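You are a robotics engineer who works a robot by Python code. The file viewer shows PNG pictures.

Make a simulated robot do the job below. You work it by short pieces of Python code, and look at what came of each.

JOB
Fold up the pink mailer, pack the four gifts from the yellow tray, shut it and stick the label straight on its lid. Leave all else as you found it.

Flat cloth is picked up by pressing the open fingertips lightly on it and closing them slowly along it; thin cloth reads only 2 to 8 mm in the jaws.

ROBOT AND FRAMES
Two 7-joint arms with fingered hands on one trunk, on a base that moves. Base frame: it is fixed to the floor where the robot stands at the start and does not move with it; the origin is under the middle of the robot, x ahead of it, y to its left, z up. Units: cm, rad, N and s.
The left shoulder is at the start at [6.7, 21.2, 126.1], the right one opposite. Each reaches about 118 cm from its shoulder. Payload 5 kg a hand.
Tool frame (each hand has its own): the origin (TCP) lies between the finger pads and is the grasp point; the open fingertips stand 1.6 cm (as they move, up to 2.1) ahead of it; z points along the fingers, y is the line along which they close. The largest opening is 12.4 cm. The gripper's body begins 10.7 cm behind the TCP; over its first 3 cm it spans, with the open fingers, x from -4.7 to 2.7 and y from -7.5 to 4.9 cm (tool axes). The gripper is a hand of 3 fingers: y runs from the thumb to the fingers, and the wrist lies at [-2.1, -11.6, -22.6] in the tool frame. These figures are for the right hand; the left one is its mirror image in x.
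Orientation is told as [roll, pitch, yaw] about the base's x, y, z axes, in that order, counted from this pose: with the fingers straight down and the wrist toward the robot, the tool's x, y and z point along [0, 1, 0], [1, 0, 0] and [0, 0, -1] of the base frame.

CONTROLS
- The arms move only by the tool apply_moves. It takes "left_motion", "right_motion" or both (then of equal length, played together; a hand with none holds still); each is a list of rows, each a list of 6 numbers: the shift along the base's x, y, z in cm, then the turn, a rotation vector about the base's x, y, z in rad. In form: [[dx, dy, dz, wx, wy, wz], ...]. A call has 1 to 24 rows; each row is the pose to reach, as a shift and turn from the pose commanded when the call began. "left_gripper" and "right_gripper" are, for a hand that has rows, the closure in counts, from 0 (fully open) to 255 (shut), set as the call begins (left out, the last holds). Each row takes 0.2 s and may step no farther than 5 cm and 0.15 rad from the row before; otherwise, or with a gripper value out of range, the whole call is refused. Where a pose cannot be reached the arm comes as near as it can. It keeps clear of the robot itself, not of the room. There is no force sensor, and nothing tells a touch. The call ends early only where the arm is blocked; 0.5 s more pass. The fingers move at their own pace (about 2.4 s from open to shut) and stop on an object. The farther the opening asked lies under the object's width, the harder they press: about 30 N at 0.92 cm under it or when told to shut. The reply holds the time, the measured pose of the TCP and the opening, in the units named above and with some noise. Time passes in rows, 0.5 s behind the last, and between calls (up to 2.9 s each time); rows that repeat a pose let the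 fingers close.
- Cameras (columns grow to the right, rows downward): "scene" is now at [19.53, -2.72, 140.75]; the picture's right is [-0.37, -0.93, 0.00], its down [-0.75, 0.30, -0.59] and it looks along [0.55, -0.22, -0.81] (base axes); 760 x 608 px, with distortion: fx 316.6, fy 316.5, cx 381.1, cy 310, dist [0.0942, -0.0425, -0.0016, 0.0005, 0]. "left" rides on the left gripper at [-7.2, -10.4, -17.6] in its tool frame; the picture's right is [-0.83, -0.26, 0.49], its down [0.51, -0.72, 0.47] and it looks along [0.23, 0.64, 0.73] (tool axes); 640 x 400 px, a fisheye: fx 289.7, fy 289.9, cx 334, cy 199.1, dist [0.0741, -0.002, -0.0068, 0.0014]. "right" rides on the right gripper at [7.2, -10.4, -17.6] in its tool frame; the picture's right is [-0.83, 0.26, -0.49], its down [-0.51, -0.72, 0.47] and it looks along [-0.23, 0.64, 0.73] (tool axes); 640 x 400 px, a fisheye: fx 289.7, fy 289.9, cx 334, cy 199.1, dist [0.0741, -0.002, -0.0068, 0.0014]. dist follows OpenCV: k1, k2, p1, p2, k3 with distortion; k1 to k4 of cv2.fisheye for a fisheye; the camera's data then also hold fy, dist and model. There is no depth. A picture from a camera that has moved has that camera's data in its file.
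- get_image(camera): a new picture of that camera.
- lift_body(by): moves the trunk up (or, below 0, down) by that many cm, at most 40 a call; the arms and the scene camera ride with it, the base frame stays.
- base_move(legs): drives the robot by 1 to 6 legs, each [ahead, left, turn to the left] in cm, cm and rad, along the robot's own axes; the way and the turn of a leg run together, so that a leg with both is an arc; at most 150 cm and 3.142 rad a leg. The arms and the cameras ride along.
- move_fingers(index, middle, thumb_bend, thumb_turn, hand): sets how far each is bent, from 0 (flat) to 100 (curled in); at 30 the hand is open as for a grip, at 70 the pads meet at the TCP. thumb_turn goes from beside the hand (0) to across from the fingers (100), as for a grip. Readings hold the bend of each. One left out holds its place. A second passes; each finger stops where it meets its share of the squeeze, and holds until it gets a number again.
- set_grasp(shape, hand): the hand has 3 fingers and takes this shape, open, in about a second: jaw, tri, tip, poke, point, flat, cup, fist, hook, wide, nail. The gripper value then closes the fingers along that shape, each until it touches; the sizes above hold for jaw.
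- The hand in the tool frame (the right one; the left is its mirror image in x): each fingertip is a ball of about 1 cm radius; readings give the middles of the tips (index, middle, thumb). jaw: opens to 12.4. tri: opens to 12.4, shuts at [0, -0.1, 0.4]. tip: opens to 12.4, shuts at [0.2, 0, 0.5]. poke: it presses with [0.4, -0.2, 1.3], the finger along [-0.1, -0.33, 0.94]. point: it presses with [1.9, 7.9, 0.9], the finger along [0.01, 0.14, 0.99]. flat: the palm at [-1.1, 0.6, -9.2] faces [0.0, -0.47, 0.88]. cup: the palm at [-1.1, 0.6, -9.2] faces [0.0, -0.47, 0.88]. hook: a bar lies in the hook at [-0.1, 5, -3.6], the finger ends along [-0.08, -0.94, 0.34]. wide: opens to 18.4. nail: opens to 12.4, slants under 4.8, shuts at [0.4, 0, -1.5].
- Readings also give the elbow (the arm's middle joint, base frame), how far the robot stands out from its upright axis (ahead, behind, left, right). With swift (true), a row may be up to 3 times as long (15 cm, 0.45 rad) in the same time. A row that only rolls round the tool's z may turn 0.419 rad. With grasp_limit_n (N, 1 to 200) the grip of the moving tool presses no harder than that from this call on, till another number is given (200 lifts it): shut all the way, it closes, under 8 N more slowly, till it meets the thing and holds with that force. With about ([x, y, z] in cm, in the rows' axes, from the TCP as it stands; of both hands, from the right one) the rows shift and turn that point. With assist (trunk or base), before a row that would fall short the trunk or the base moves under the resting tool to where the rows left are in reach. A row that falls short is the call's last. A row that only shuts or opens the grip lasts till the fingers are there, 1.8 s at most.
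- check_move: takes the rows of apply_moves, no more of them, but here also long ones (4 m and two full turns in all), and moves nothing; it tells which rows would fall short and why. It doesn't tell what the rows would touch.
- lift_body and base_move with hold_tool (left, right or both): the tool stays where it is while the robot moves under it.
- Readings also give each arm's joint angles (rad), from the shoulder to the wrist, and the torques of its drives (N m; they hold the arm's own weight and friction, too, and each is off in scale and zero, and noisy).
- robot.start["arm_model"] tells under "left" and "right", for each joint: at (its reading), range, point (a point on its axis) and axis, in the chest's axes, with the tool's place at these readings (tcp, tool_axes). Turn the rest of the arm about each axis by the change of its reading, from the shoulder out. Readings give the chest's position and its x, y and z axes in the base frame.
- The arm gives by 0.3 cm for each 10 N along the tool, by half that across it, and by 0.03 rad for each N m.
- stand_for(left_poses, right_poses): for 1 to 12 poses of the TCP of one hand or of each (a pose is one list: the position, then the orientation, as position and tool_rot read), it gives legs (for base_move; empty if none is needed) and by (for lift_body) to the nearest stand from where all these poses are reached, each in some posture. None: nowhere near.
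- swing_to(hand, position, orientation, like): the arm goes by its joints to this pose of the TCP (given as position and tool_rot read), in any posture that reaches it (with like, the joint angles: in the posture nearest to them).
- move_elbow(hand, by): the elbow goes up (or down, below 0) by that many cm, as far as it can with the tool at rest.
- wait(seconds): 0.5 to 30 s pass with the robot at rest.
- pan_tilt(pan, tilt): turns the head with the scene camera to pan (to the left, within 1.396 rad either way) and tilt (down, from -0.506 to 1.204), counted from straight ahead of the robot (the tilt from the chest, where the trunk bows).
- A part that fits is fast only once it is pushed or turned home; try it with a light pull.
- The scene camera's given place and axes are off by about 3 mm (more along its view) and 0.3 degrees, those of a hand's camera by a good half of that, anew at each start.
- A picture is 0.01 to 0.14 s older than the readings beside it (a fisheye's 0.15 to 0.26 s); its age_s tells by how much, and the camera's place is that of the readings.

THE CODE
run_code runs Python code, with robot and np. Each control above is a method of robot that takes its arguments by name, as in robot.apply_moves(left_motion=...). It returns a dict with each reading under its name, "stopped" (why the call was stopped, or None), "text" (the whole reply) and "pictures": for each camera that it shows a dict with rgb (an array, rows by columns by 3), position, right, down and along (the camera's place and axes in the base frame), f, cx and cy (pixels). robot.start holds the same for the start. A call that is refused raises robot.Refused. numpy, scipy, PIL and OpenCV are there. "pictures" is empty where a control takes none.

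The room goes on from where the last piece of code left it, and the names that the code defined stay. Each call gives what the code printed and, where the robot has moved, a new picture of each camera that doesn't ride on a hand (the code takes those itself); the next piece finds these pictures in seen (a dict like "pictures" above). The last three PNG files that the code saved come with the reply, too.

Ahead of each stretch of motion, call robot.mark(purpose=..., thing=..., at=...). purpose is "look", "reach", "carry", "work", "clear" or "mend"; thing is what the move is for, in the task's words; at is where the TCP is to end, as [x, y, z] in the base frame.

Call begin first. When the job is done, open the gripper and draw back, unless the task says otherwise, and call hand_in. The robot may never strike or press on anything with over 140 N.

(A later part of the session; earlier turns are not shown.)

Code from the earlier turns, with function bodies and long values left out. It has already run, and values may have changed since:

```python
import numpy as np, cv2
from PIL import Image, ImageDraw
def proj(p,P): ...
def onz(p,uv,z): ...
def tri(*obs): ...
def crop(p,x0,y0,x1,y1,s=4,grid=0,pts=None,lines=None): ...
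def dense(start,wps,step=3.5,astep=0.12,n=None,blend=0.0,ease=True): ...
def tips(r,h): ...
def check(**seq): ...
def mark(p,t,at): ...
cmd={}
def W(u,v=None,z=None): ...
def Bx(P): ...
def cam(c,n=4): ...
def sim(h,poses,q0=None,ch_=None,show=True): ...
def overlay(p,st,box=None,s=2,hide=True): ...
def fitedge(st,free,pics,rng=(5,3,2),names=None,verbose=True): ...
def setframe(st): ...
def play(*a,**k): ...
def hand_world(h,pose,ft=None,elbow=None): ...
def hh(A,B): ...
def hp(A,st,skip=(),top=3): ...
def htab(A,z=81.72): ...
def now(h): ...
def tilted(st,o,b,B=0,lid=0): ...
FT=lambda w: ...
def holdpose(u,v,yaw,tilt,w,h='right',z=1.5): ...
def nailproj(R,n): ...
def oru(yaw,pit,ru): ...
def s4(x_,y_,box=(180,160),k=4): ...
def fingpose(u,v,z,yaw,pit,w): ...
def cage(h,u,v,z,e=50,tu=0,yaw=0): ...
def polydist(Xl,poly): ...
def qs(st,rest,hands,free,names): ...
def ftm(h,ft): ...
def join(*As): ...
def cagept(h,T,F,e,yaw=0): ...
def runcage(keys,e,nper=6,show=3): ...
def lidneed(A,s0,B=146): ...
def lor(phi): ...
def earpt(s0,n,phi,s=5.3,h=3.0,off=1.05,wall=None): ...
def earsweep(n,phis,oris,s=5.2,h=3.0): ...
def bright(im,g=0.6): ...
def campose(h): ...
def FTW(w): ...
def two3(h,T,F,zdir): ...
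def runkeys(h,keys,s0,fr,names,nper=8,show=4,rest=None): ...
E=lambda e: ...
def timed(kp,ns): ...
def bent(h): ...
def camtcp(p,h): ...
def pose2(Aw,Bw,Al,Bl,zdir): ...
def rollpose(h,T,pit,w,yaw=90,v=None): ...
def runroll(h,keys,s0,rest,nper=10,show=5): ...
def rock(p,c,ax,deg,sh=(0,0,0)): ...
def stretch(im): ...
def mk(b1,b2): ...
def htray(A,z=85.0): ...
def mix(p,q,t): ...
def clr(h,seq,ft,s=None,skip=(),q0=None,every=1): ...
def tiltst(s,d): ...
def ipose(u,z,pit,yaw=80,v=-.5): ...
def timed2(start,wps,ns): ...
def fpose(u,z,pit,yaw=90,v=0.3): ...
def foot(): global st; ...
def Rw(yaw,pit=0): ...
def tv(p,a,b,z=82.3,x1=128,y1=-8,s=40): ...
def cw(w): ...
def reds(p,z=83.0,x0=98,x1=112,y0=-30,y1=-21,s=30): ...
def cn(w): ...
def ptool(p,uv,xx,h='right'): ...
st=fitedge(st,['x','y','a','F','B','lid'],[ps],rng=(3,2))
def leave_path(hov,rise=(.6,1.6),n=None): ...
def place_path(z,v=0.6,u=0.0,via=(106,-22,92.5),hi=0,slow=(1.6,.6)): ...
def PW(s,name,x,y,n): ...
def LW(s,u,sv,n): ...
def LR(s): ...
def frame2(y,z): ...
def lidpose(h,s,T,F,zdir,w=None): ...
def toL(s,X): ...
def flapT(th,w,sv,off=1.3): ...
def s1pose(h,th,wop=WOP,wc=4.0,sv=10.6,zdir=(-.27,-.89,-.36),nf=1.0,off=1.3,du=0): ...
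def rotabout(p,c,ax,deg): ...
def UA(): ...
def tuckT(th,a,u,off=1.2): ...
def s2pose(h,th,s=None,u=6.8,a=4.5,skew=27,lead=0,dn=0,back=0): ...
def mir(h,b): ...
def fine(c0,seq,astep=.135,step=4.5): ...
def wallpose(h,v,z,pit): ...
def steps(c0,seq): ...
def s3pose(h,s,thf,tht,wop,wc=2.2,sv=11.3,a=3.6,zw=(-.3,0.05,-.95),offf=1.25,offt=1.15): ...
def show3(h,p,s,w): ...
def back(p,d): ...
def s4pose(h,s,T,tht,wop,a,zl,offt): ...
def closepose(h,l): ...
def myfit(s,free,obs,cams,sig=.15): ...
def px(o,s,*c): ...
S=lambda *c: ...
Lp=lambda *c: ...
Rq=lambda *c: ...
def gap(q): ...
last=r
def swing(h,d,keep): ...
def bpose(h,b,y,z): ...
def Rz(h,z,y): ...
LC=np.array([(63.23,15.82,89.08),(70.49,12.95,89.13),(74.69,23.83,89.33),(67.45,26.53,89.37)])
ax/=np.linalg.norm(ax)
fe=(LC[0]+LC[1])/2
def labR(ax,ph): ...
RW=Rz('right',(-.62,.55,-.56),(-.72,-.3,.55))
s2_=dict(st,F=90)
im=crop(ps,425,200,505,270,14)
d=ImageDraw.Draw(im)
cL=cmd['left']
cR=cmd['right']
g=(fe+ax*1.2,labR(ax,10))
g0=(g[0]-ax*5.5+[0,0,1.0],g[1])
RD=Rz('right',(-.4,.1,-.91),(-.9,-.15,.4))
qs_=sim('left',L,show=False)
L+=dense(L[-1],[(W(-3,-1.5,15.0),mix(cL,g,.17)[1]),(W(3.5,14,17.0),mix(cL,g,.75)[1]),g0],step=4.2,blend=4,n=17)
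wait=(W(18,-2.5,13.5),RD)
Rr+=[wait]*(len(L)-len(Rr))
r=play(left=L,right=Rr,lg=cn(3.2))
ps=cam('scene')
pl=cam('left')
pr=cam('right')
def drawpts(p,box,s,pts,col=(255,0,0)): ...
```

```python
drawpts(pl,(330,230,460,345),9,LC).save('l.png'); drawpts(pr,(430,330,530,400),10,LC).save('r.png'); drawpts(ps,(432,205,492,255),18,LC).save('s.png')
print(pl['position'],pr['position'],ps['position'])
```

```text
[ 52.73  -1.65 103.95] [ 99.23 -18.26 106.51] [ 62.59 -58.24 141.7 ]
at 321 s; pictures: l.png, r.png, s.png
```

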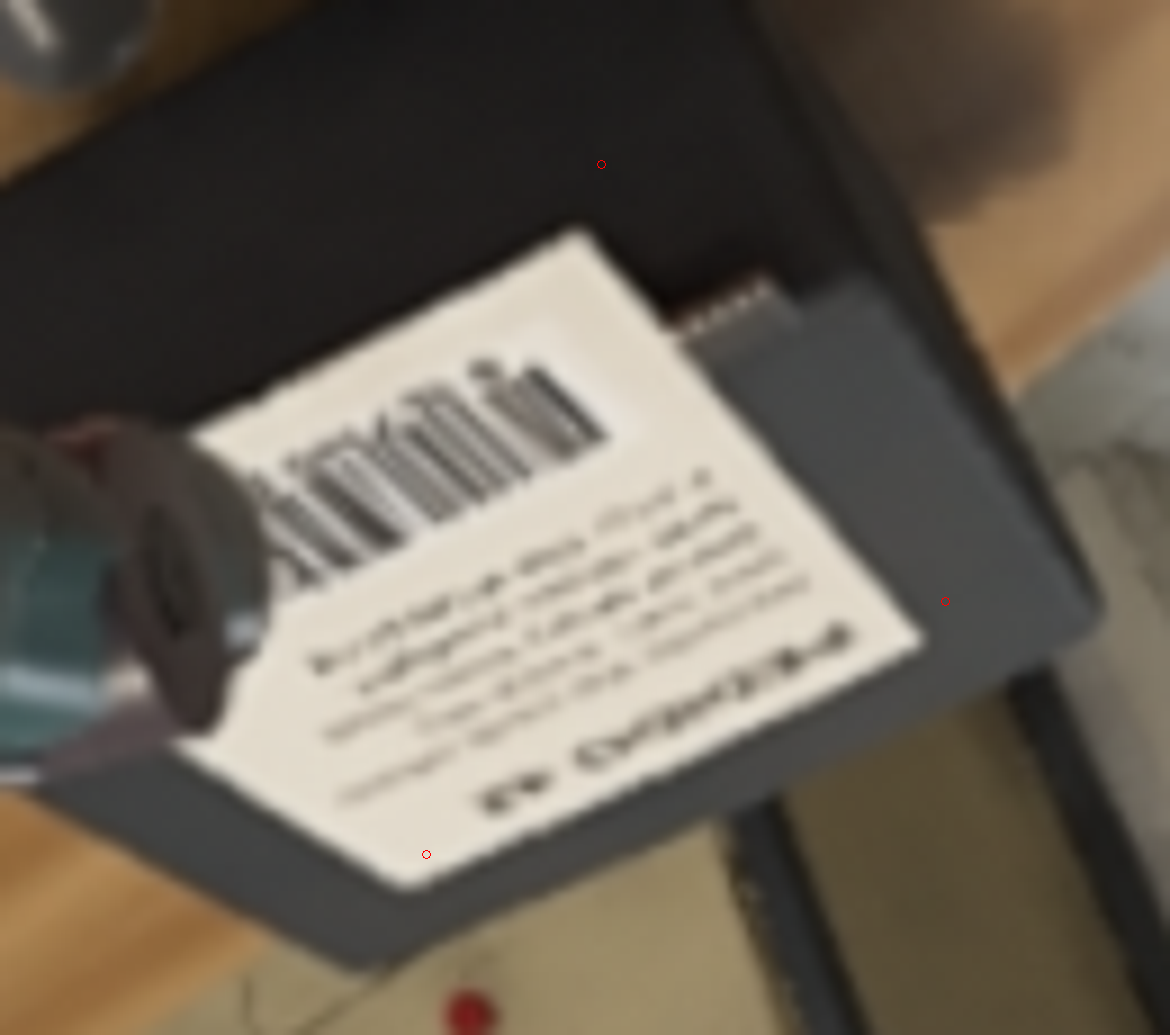

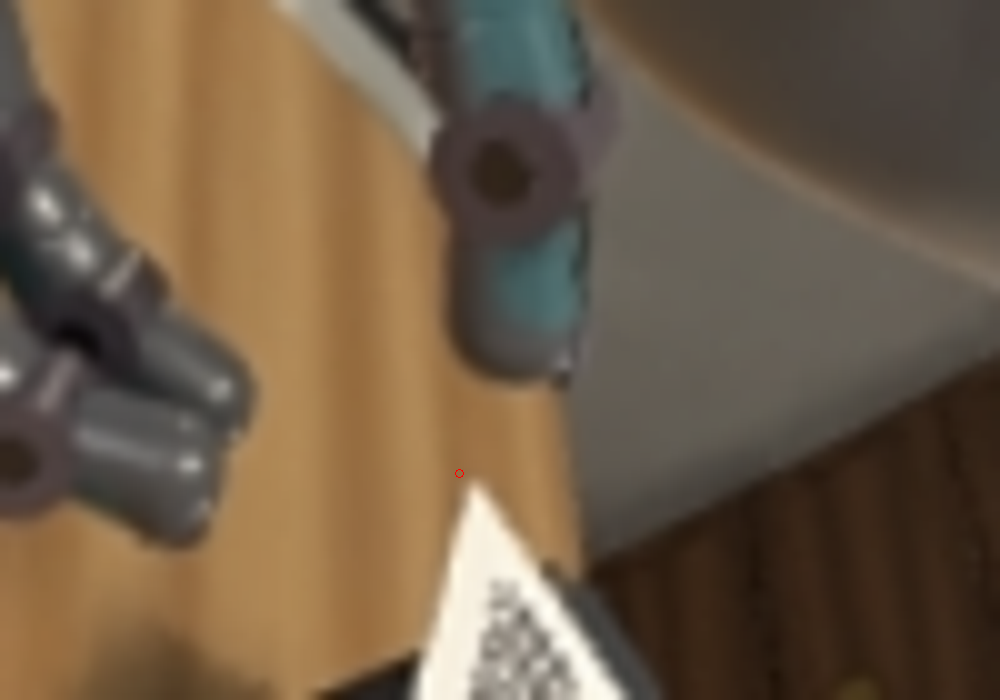

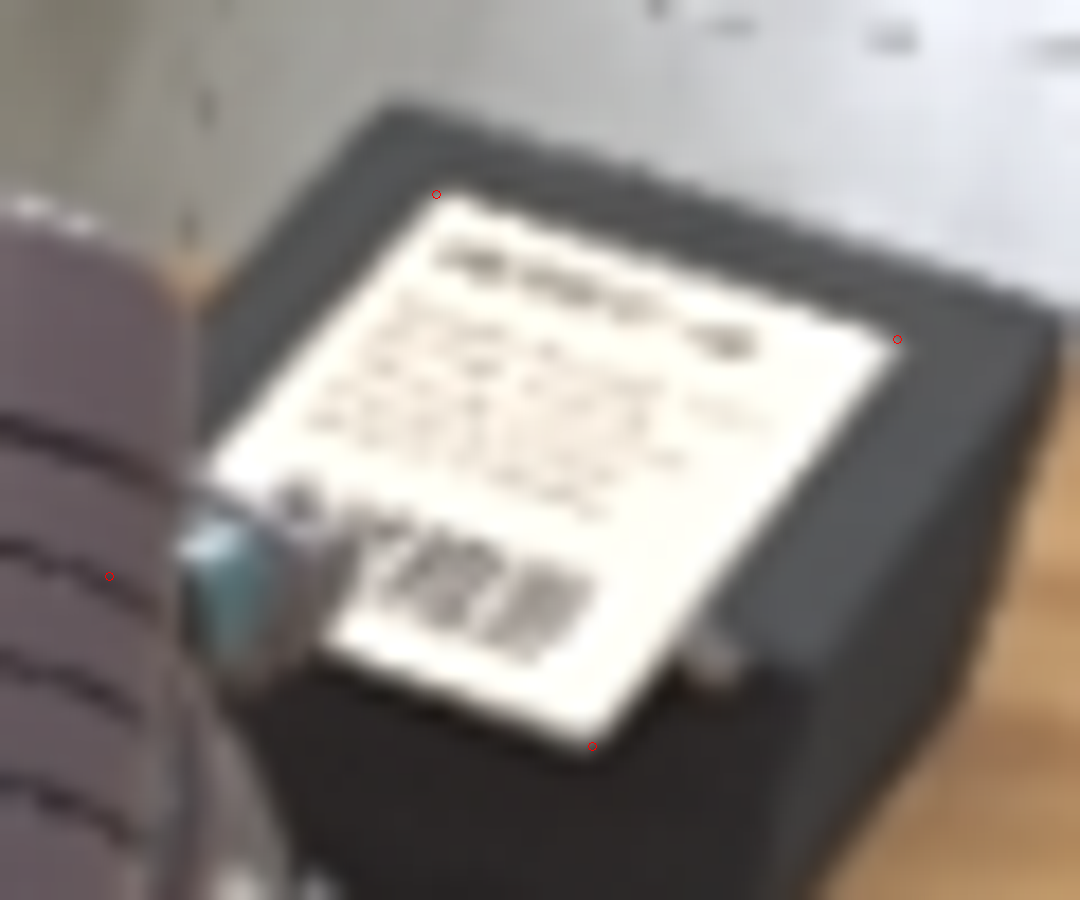

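```python
Lq=lambda *c:px((330,230),9,*c); Rq=lambda *c:px((430,330),10,*c); S=lambda *c:px((432,205),18,*c)
oFL=[(pl,Lq(581,224)),(pr,Rq(472,474))]; oBL=[(pl,Lq(930,640)),(ps,S(440,185))]; oBR=[(pl,Lq(408,893)),(ps,S(905,342))]
sFL=proj(ps,LC[0])
for o in (oFL,oFL+[(ps,sFL)],[oFL[0],(ps,sFL)],[oFL[1],(ps,sFL)],oBL,oBR): print(tri(*o))
for z in (89.2,89.6,89.9): print(z,[onz(pl,o[0][1],z).round(2) for o in (oFL,oBL,oBR)])
T=tips(last,'left'); print(T)
drawpts(pl,(280,190,400,330),7,T).save('l.png'); drawpts(pr,(400,310,520,400),8,T).save('r.png')
s2_=fitedge(dict(st),['x','y','a'],[ps],rng=(4,3,2)); overlay(pl,s2_,(0,0,200,220),4).save('s.png')
```

```text
(array([63.61, 15.66, 89.47]), [1.0048405708629269, 0.5142419155092951])
(array([63.45, 15.64, 89.4 ]), [2.702154131836732, 0.5547562776207596, 1.0524674840951869])
(array([63.25, 15.06, 89.85]), [2.2240239356818106, 0.7254275781906555])
(array([63.25, 15.87, 89.17]), [0.6269972918216344, 0.3929517982766941])
(array([67.42, 25.66, 90.1 ]), [0.09263246451343633, 0.04720519195853366])
(array([74.69, 23.18, 89.87]), [1.1273850755873909, 0.5174473356902264])
89.2 [array([63.88, 16.12, 89.2 ]), array([68.39, 27.46, 89.2 ]), array([75.92, 24.65, 89.2 ])]
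89.6 [array([63.58, 15.64, 89.6 ]), array([67.96, 26.67, 89.6 ]), array([75.29, 23.94, 89.6 ])]
89.9 [array([63.35, 15.27, 89.9 ]), array([67.64, 26.08, 89.9 ]), array([74.82, 23.4 , 89.9 ])]
[[64.4  10.66 87.61]
 [66.62  9.76 87.56]
 [65.49 11.08 92.83]]
x=61.98(0.02) y=-18.60(0.02) a=15.67(0.13) | n 408 med 0.42
at 321 s; pictures: l.png, r.png, s.png
```

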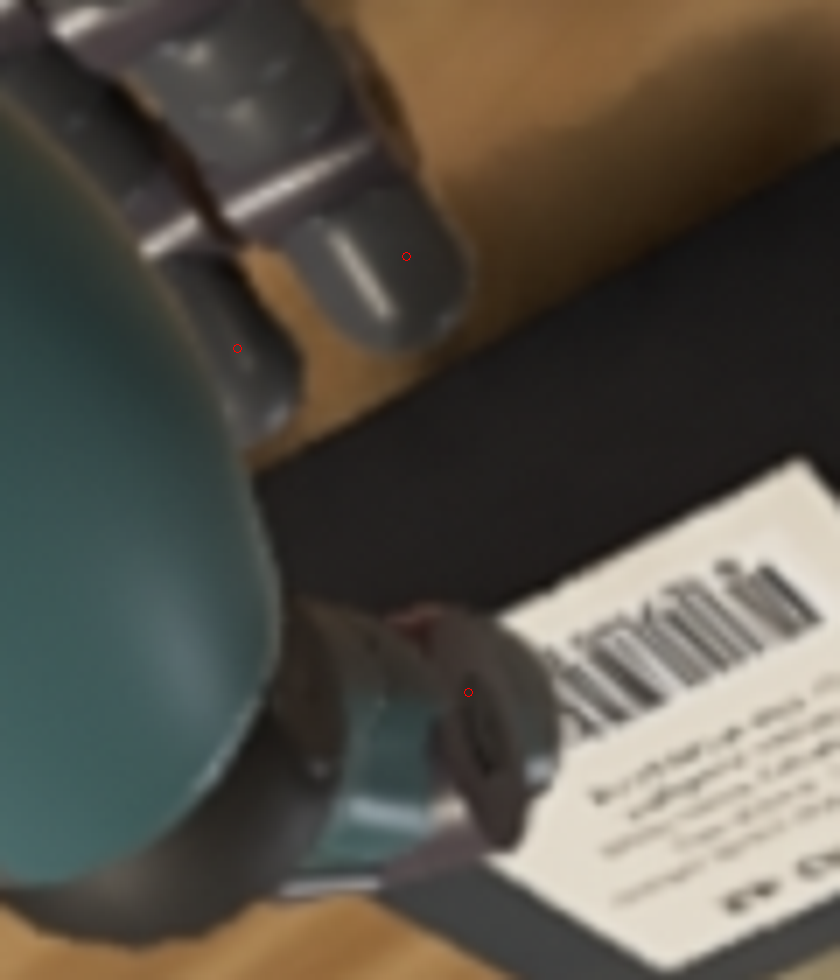

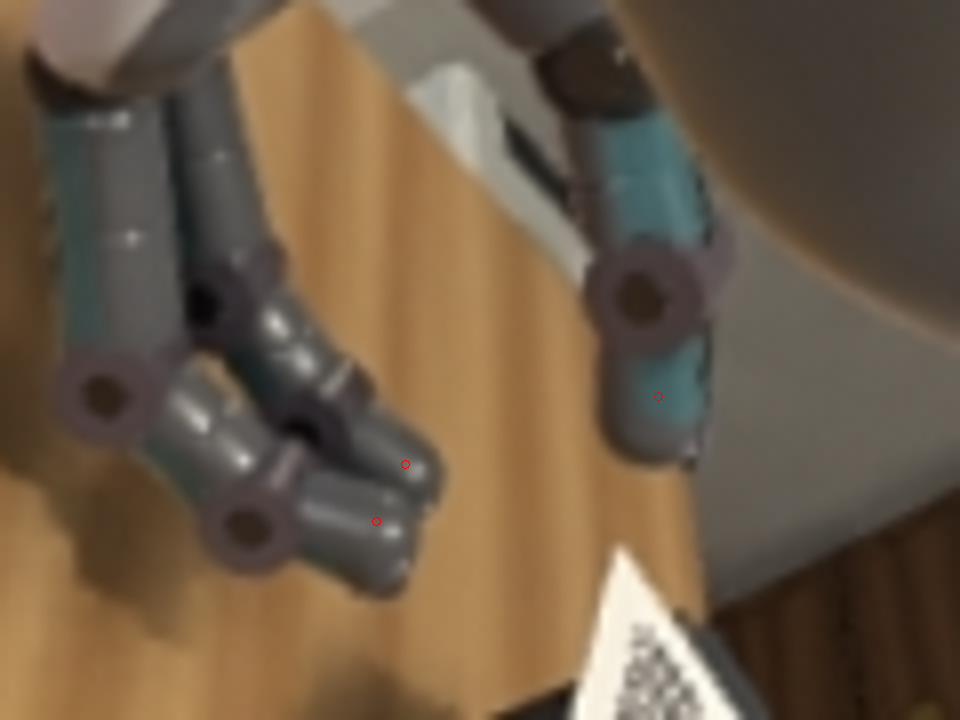

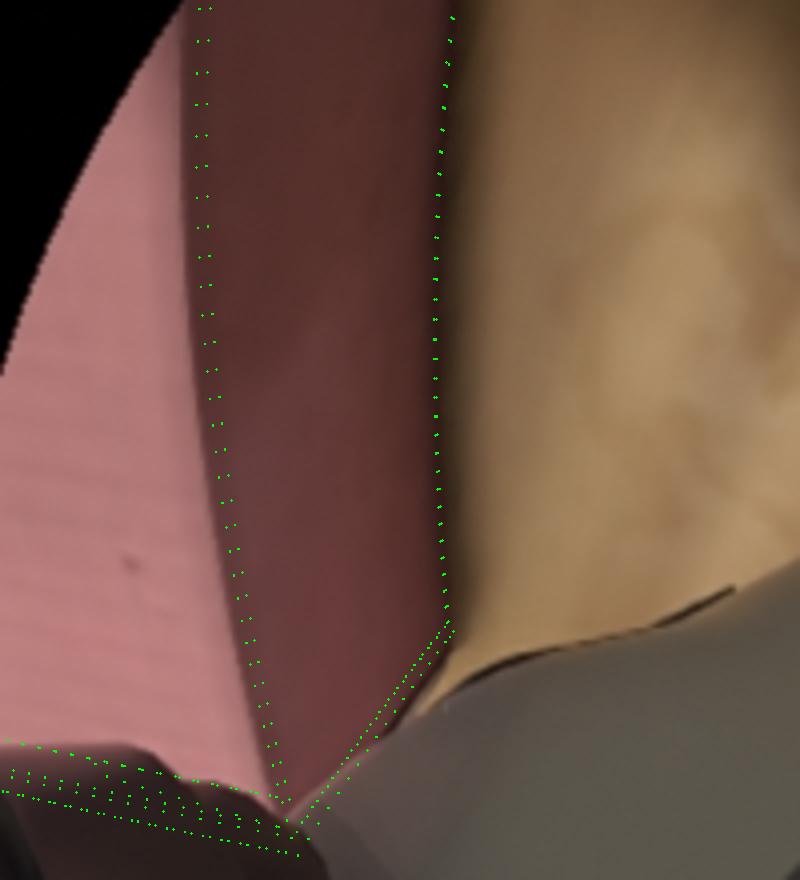

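```python
st.update(x=s2_['x'],y=s2_['y'],a=s2_['a']); setframe(st)
print('overhang',np.linalg.norm(onz(pl,Lq(665,335),89.55)-onz(pl,Lq(581,224),89.55)))
fe=(LC[0]+LC[1])/2+[.15,-.08,0]; fe[2]=89.4
g=(fe+ax*1.05+[0,0,.03],labR(ax,8))
A=hand_world('left',g,ftm('left',FTW(3.2))); print(htab(A))
mark('reach','label',g[0])
r=play(left=[mix(cmd['left'],g,.4),mix(cmd['left'],g,.8),g])
print(tips(r,'left'))
pl=cam('left'); pr=cam('right'); crop(pl,280,190,460,345,6).save('l.png'); crop(pr,400,310,520,400,8).save('r.png')
```

```text
overhang 2.400081099613688
(2.4, 'middle')
left P [67.49 15.03 89.65] rpy [   1.3   82.  -110.2] err [ 0.1  -0.25  0.22] [-0.  -0.2 -0.2] w 3.25 elb [ 30. -30. 123.] marg 0.54
[[66.77 15.49 87.04]
 [68.98 14.6  87.  ]
 [67.77 15.73 92.29]]
at 322 s; pictures: scene, l.png, r.png
```

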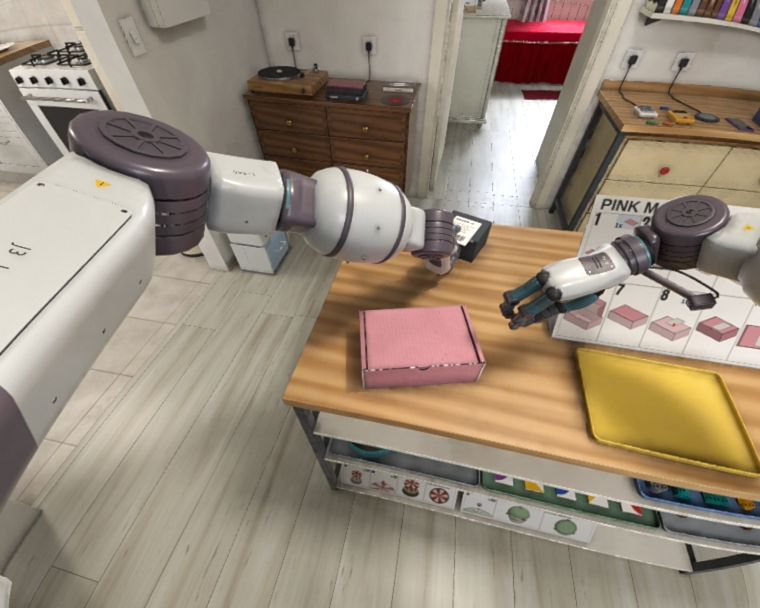

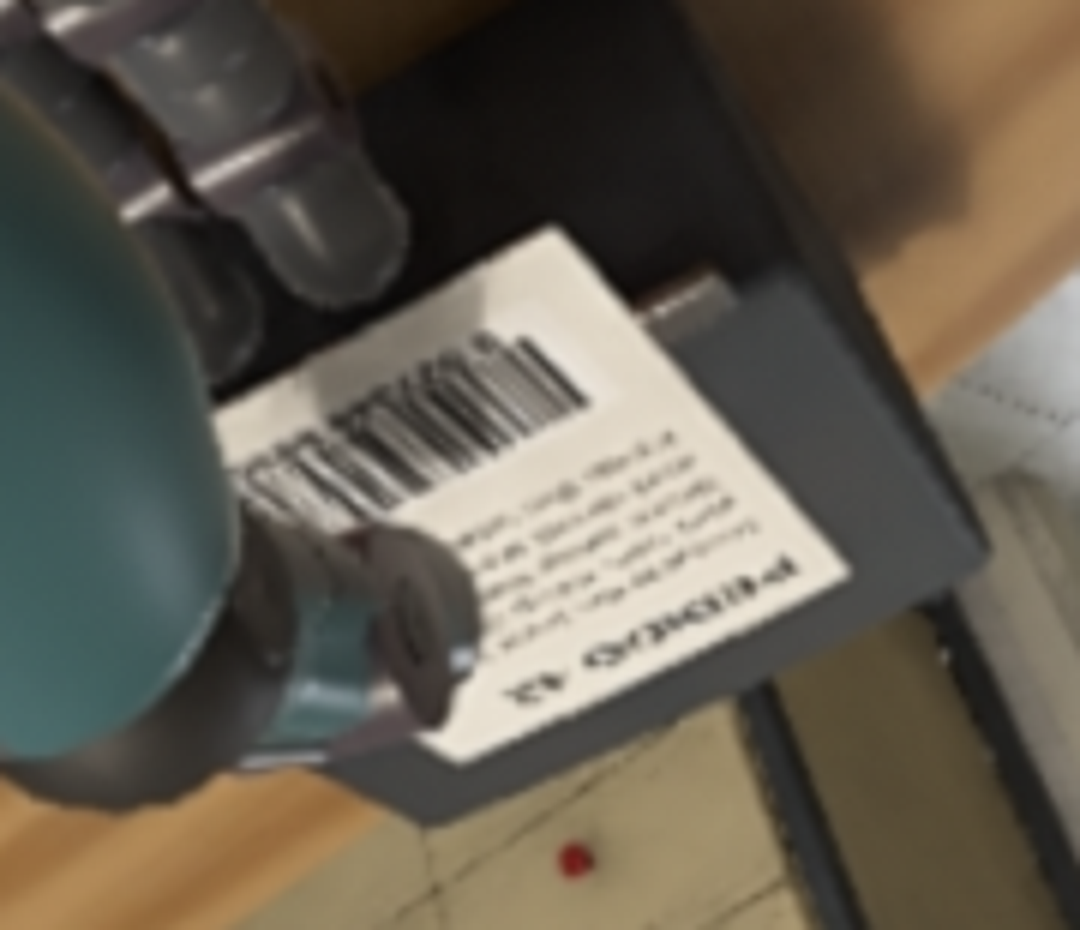

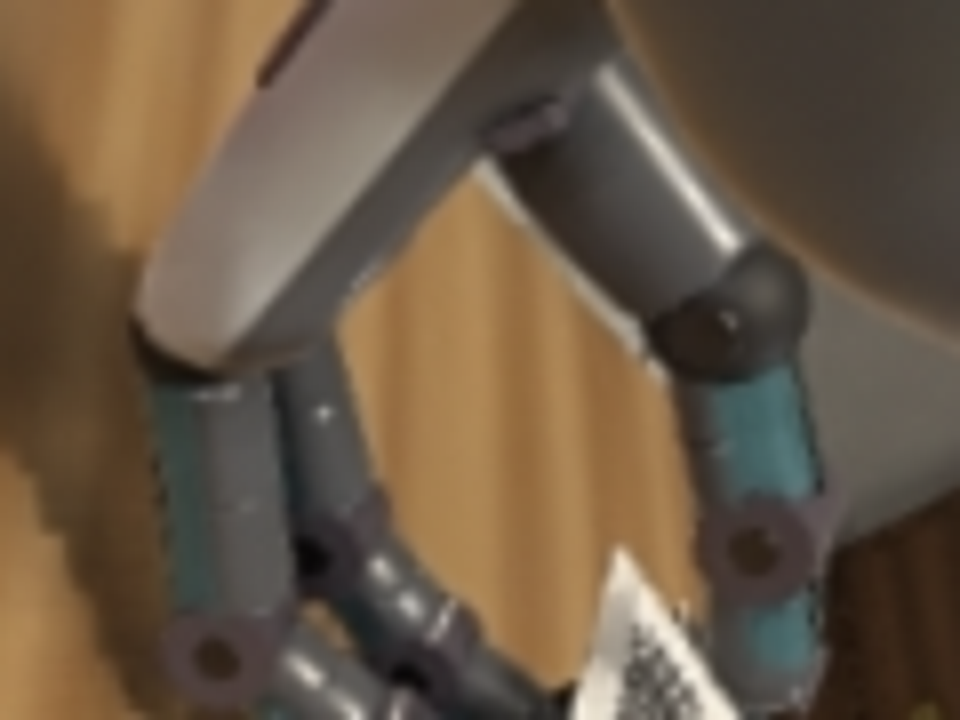

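```python
r=play(left=[g],lg=255,grasp_limit_n=15)
print(tips(r,'left'),r['left_fingertips'])
pl0=pl; pl=cam('left'); pr=cam('right'); crop(pl,280,190,460,345,6).save('l.png'); crop(pr,400,310,520,400,8).save('r.png')
```

```text
left P [67.52 15.07 89.6 ] rpy [   1.3   81.9 -109.9] err [ 0.13 -0.21  0.17] [-0.1 -0.1  0.1] w 0.01 elb [ 30. -30. 123.] marg 0.54
[[66.88 15.85 89.04]
 [69.13 14.84 89.04]
 [67.72 15.47 90.69]] [[-0.88, 0.48, 0.57], [1.58, 0.51, 0.44], [0.04, -1.14, 0.29]]
at 323 s; pictures: scene, l.png, r.png
```

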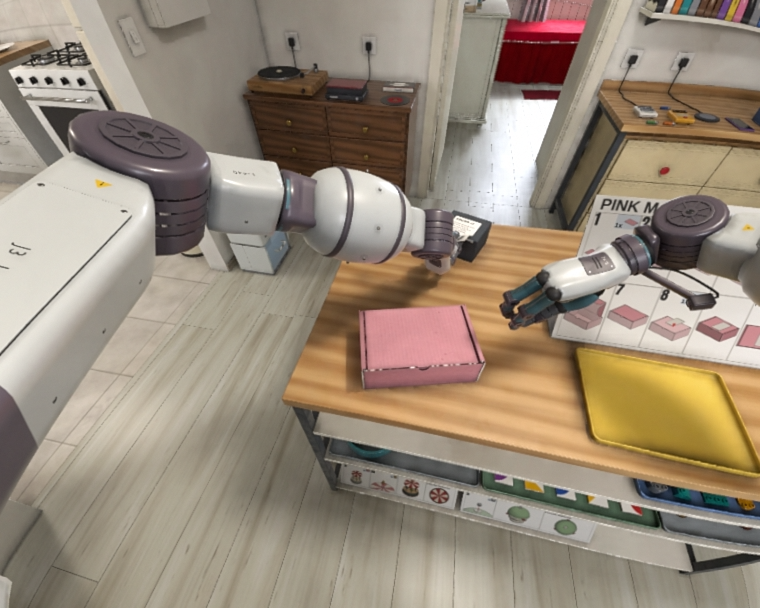

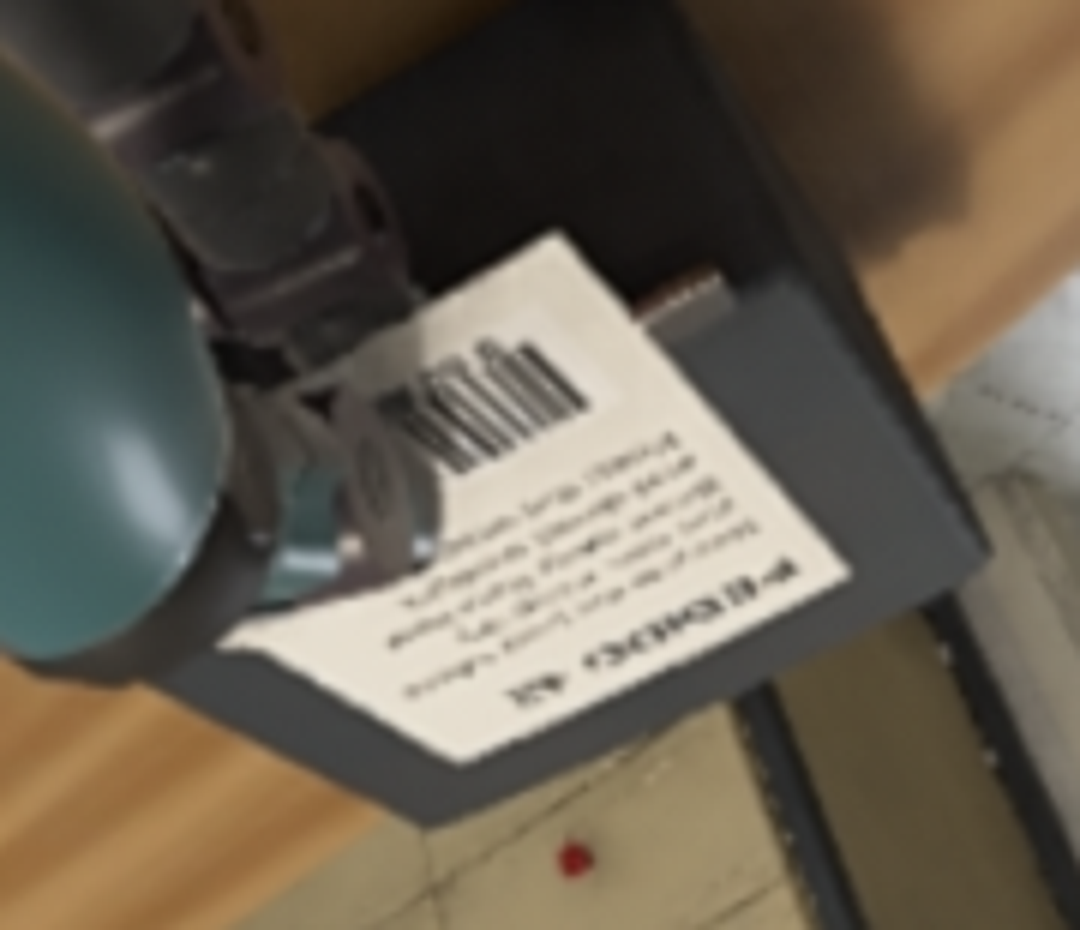

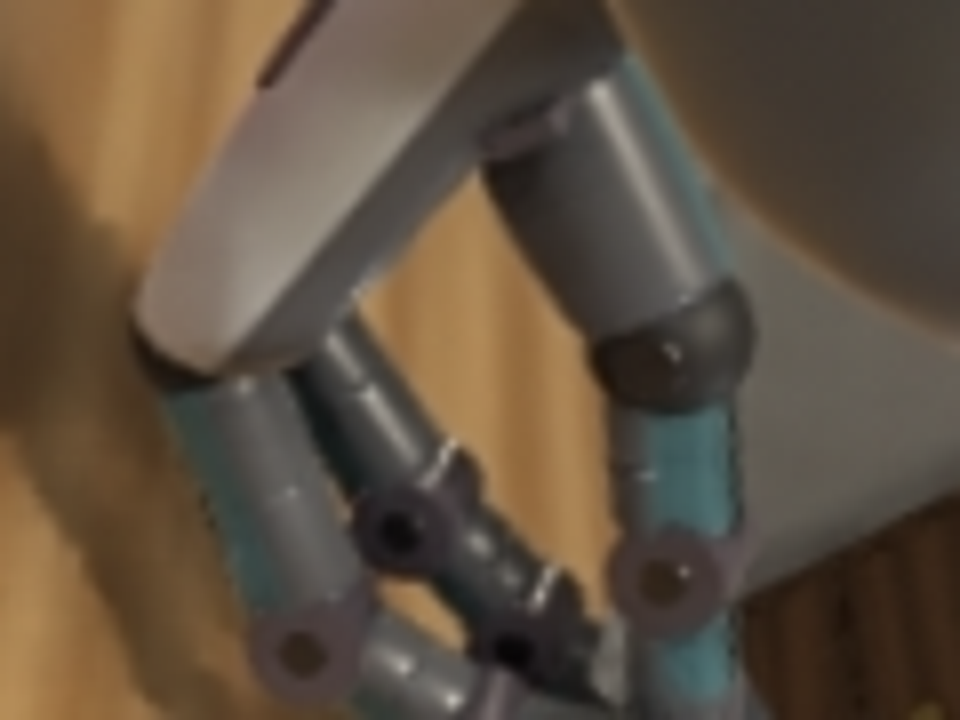

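```python
ps=cam('scene',8); crop(ps,425,205,495,275,14).save('s.png'); crop(pl,290,230,400,330,10).save('l.png'); crop(pr,440,350,520,400,12).save('r.png')
```

```text
at 323 s; pictures: s.png, l.png, r.png
```

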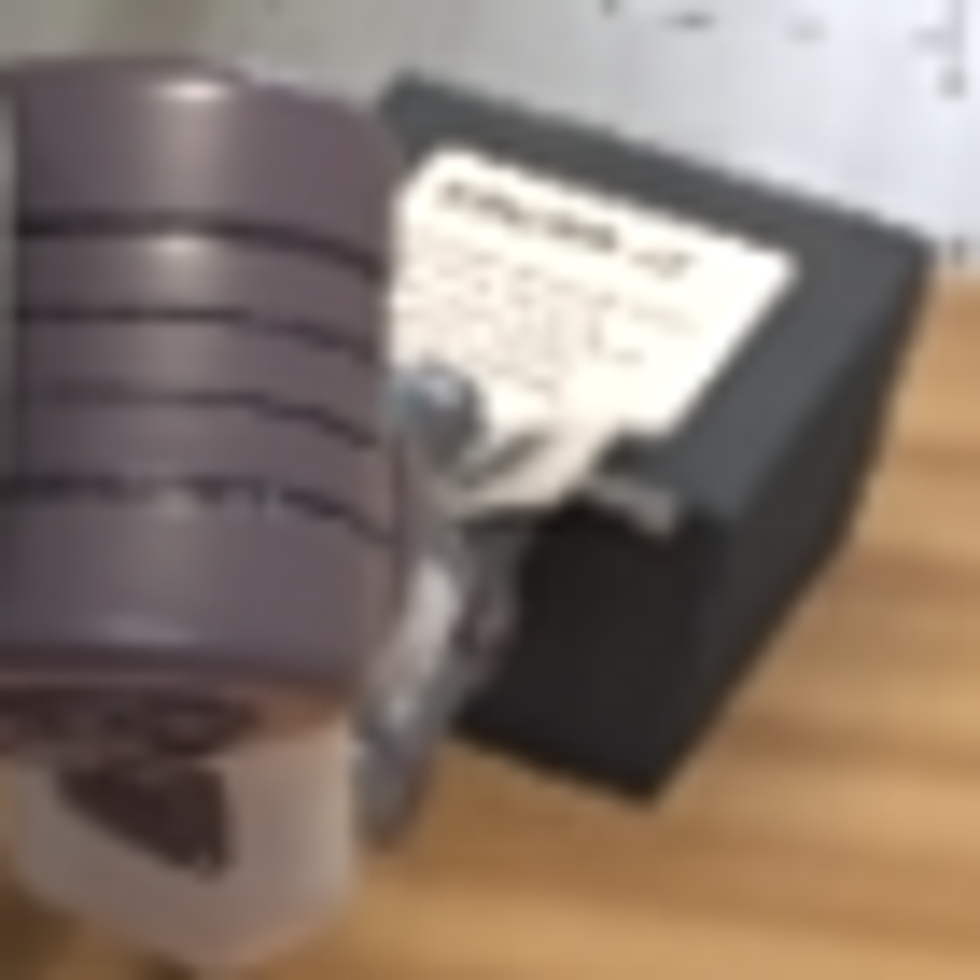

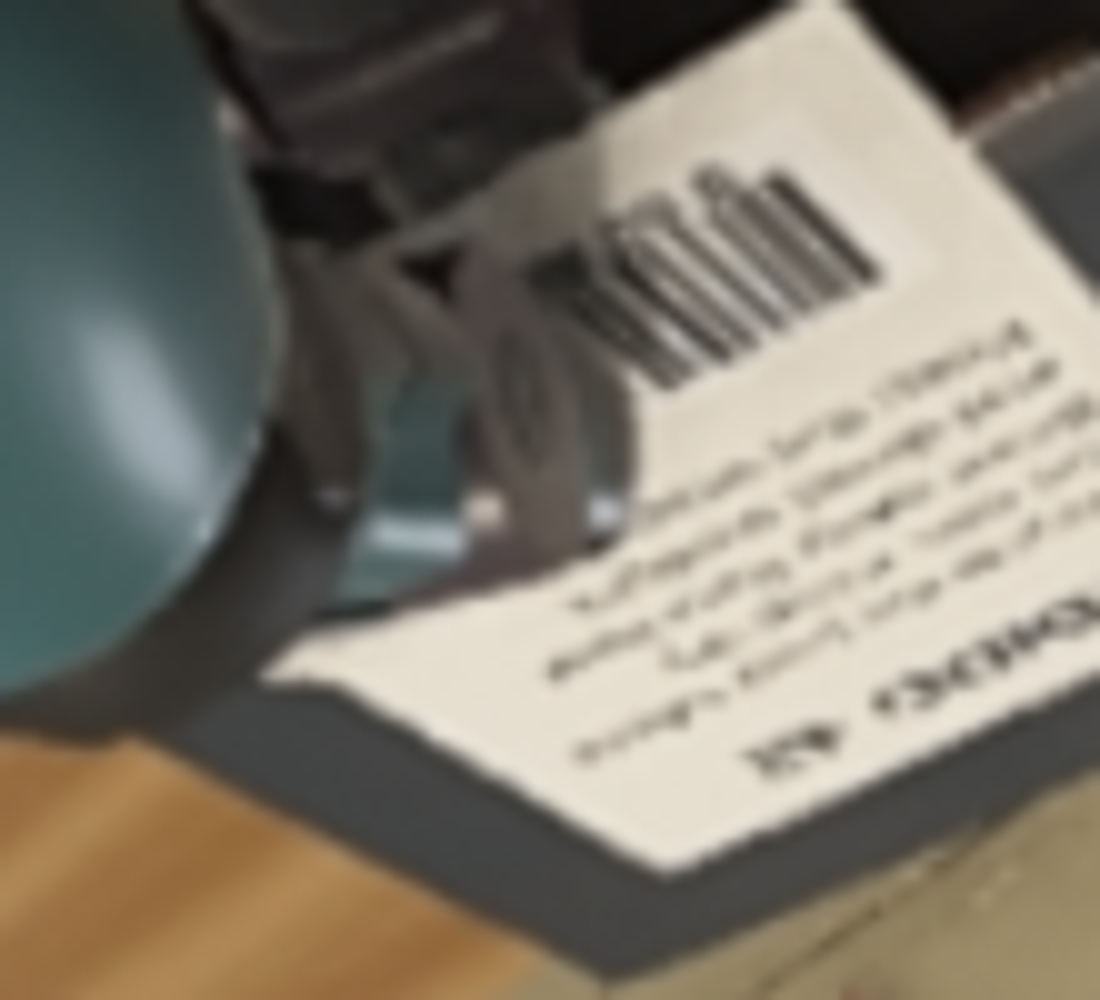

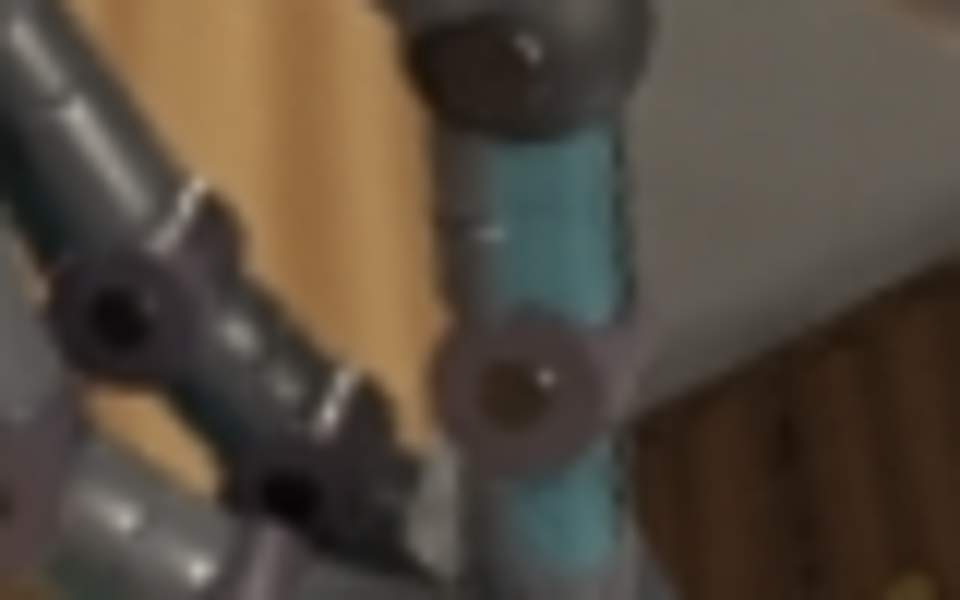

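```python
def peel(x,z,ph): return (g[0]+ax*x+[0,0,z],labR(ax,ph))
mark('work','label',peel(.9,6.5,26)[0])
r=play(left=[peel(-.1,.5,10),peel(-.1,1.1,13),peel(.05,1.9,17),peel(.3,2.8,21)])
print(r['left_fingertips'])
pl=cam('left'); pr=cam('right'); ps=cam('scene',6); crop(pl,280,190,460,345,6).save('l.png'); crop(pr,400,310,540,400,8).save('r.png'); crop(ps,425,195,495,275,12).save('s.png')
```

```text
left P [67.41 15.17 92.38] rpy [   1.    68.9 -110.5] err [-0.09 -0.39  0.15] [-0.3 -0.3 -0.1] w 0.01 elb [ 32. -29. 127.] marg 0.53
[[-0.85, 0.43, 0.45], [1.43, 0.48, 0.6], [-0.04, -0.98, 0.32]]
at 325 s; pictures: scene, l.png, r.png, s.png
```

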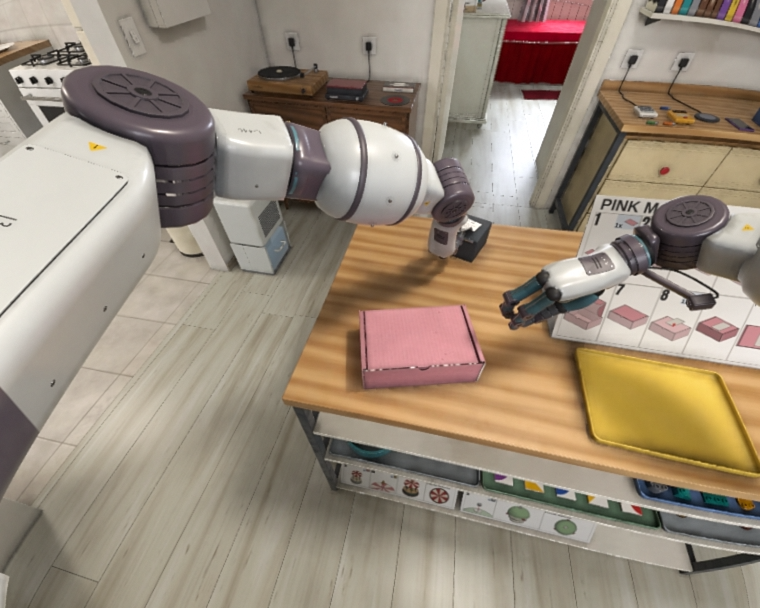

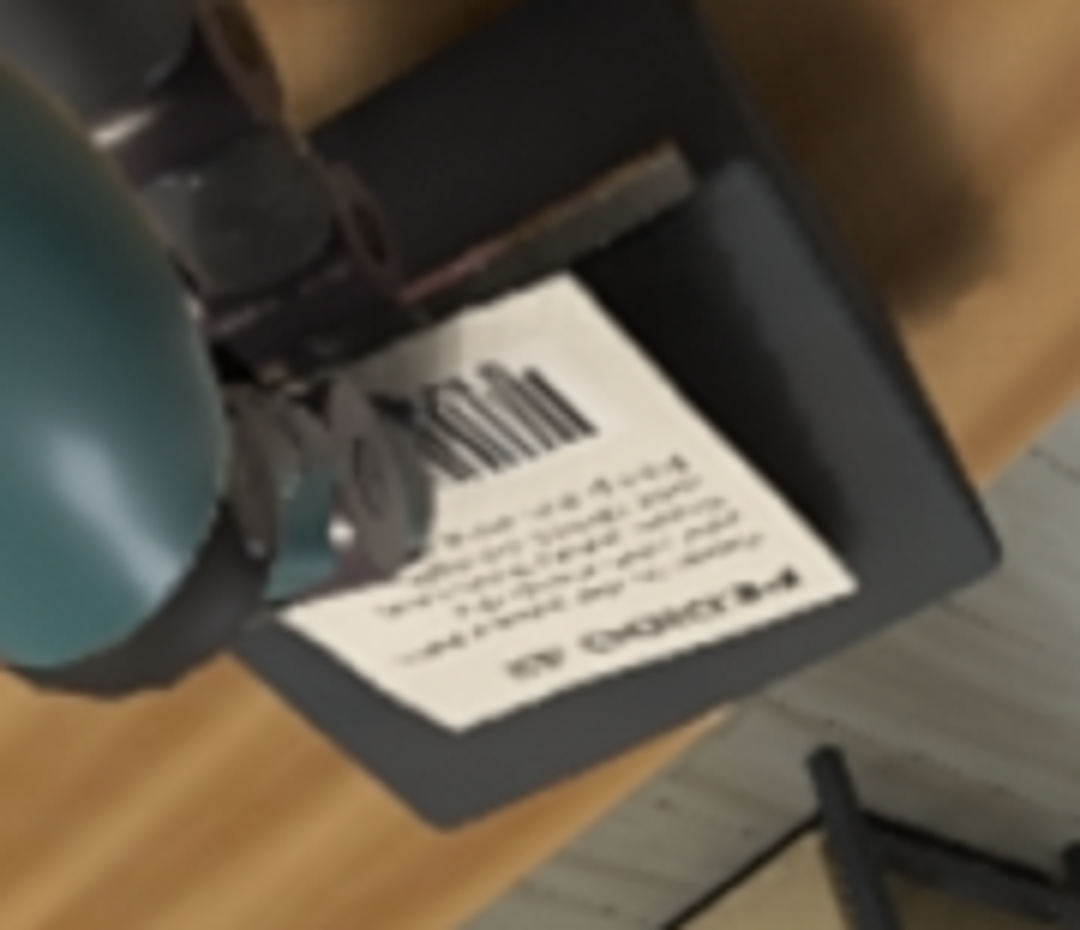

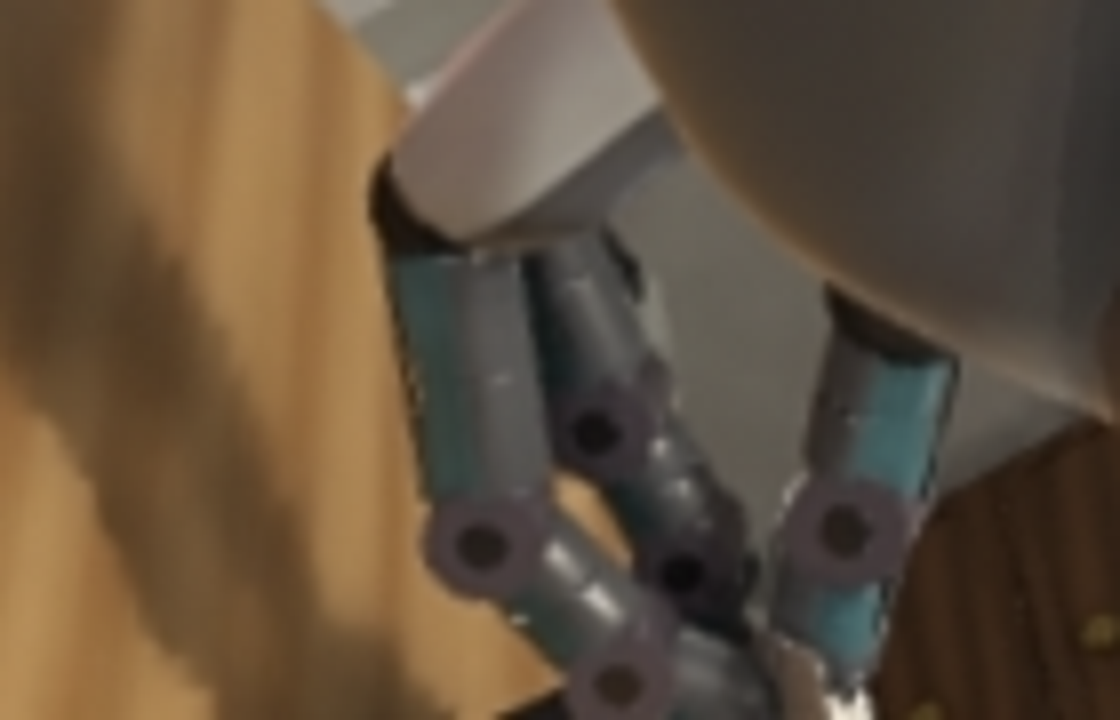

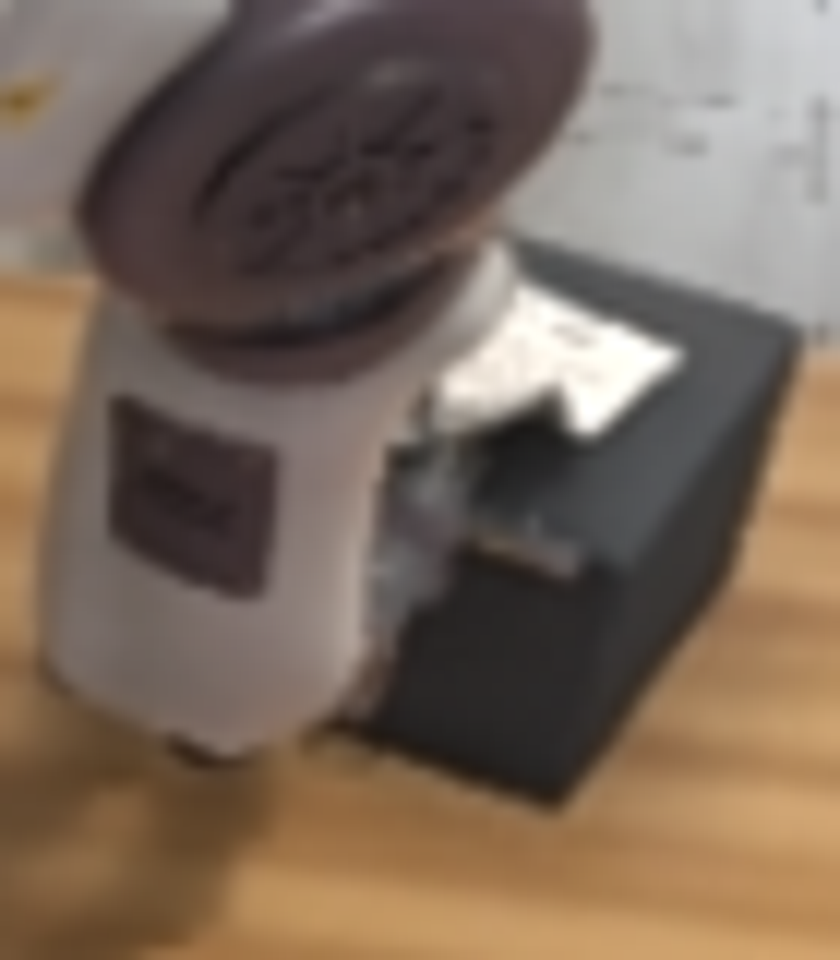

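```python
r=play(left=[peel(.5,3.8,23),peel(.7,4.9,25),peel(.7,6.2,26),peel(.2,8.0,26),peel(-1.0,9.8,26)])
print(r['left_fingertips'])
pl=cam('left'); pr=cam('right'); ps=cam('scene',6); crop(pl,280,190,460,345,6).save('l.png'); crop(pr,400,290,560,400,7).save('r.png'); crop(ps,425,175,505,275,10).save('s.png')
```

```text
left P [67.07 13.87 99.17] rpy [  -0.1   63.8 -111.6] err [ 0.04 -0.48 -0.06] [-0.2  0.1 -0.2] w 0.01 elb [ 32. -30. 132.] marg 0.54
[[-0.97, 0.32, 0.51], [1.43, 0.48, 0.6], [-0.04, -0.98, 0.32]]
at 326 s; pictures: scene, l.png, r.png, s.png
```

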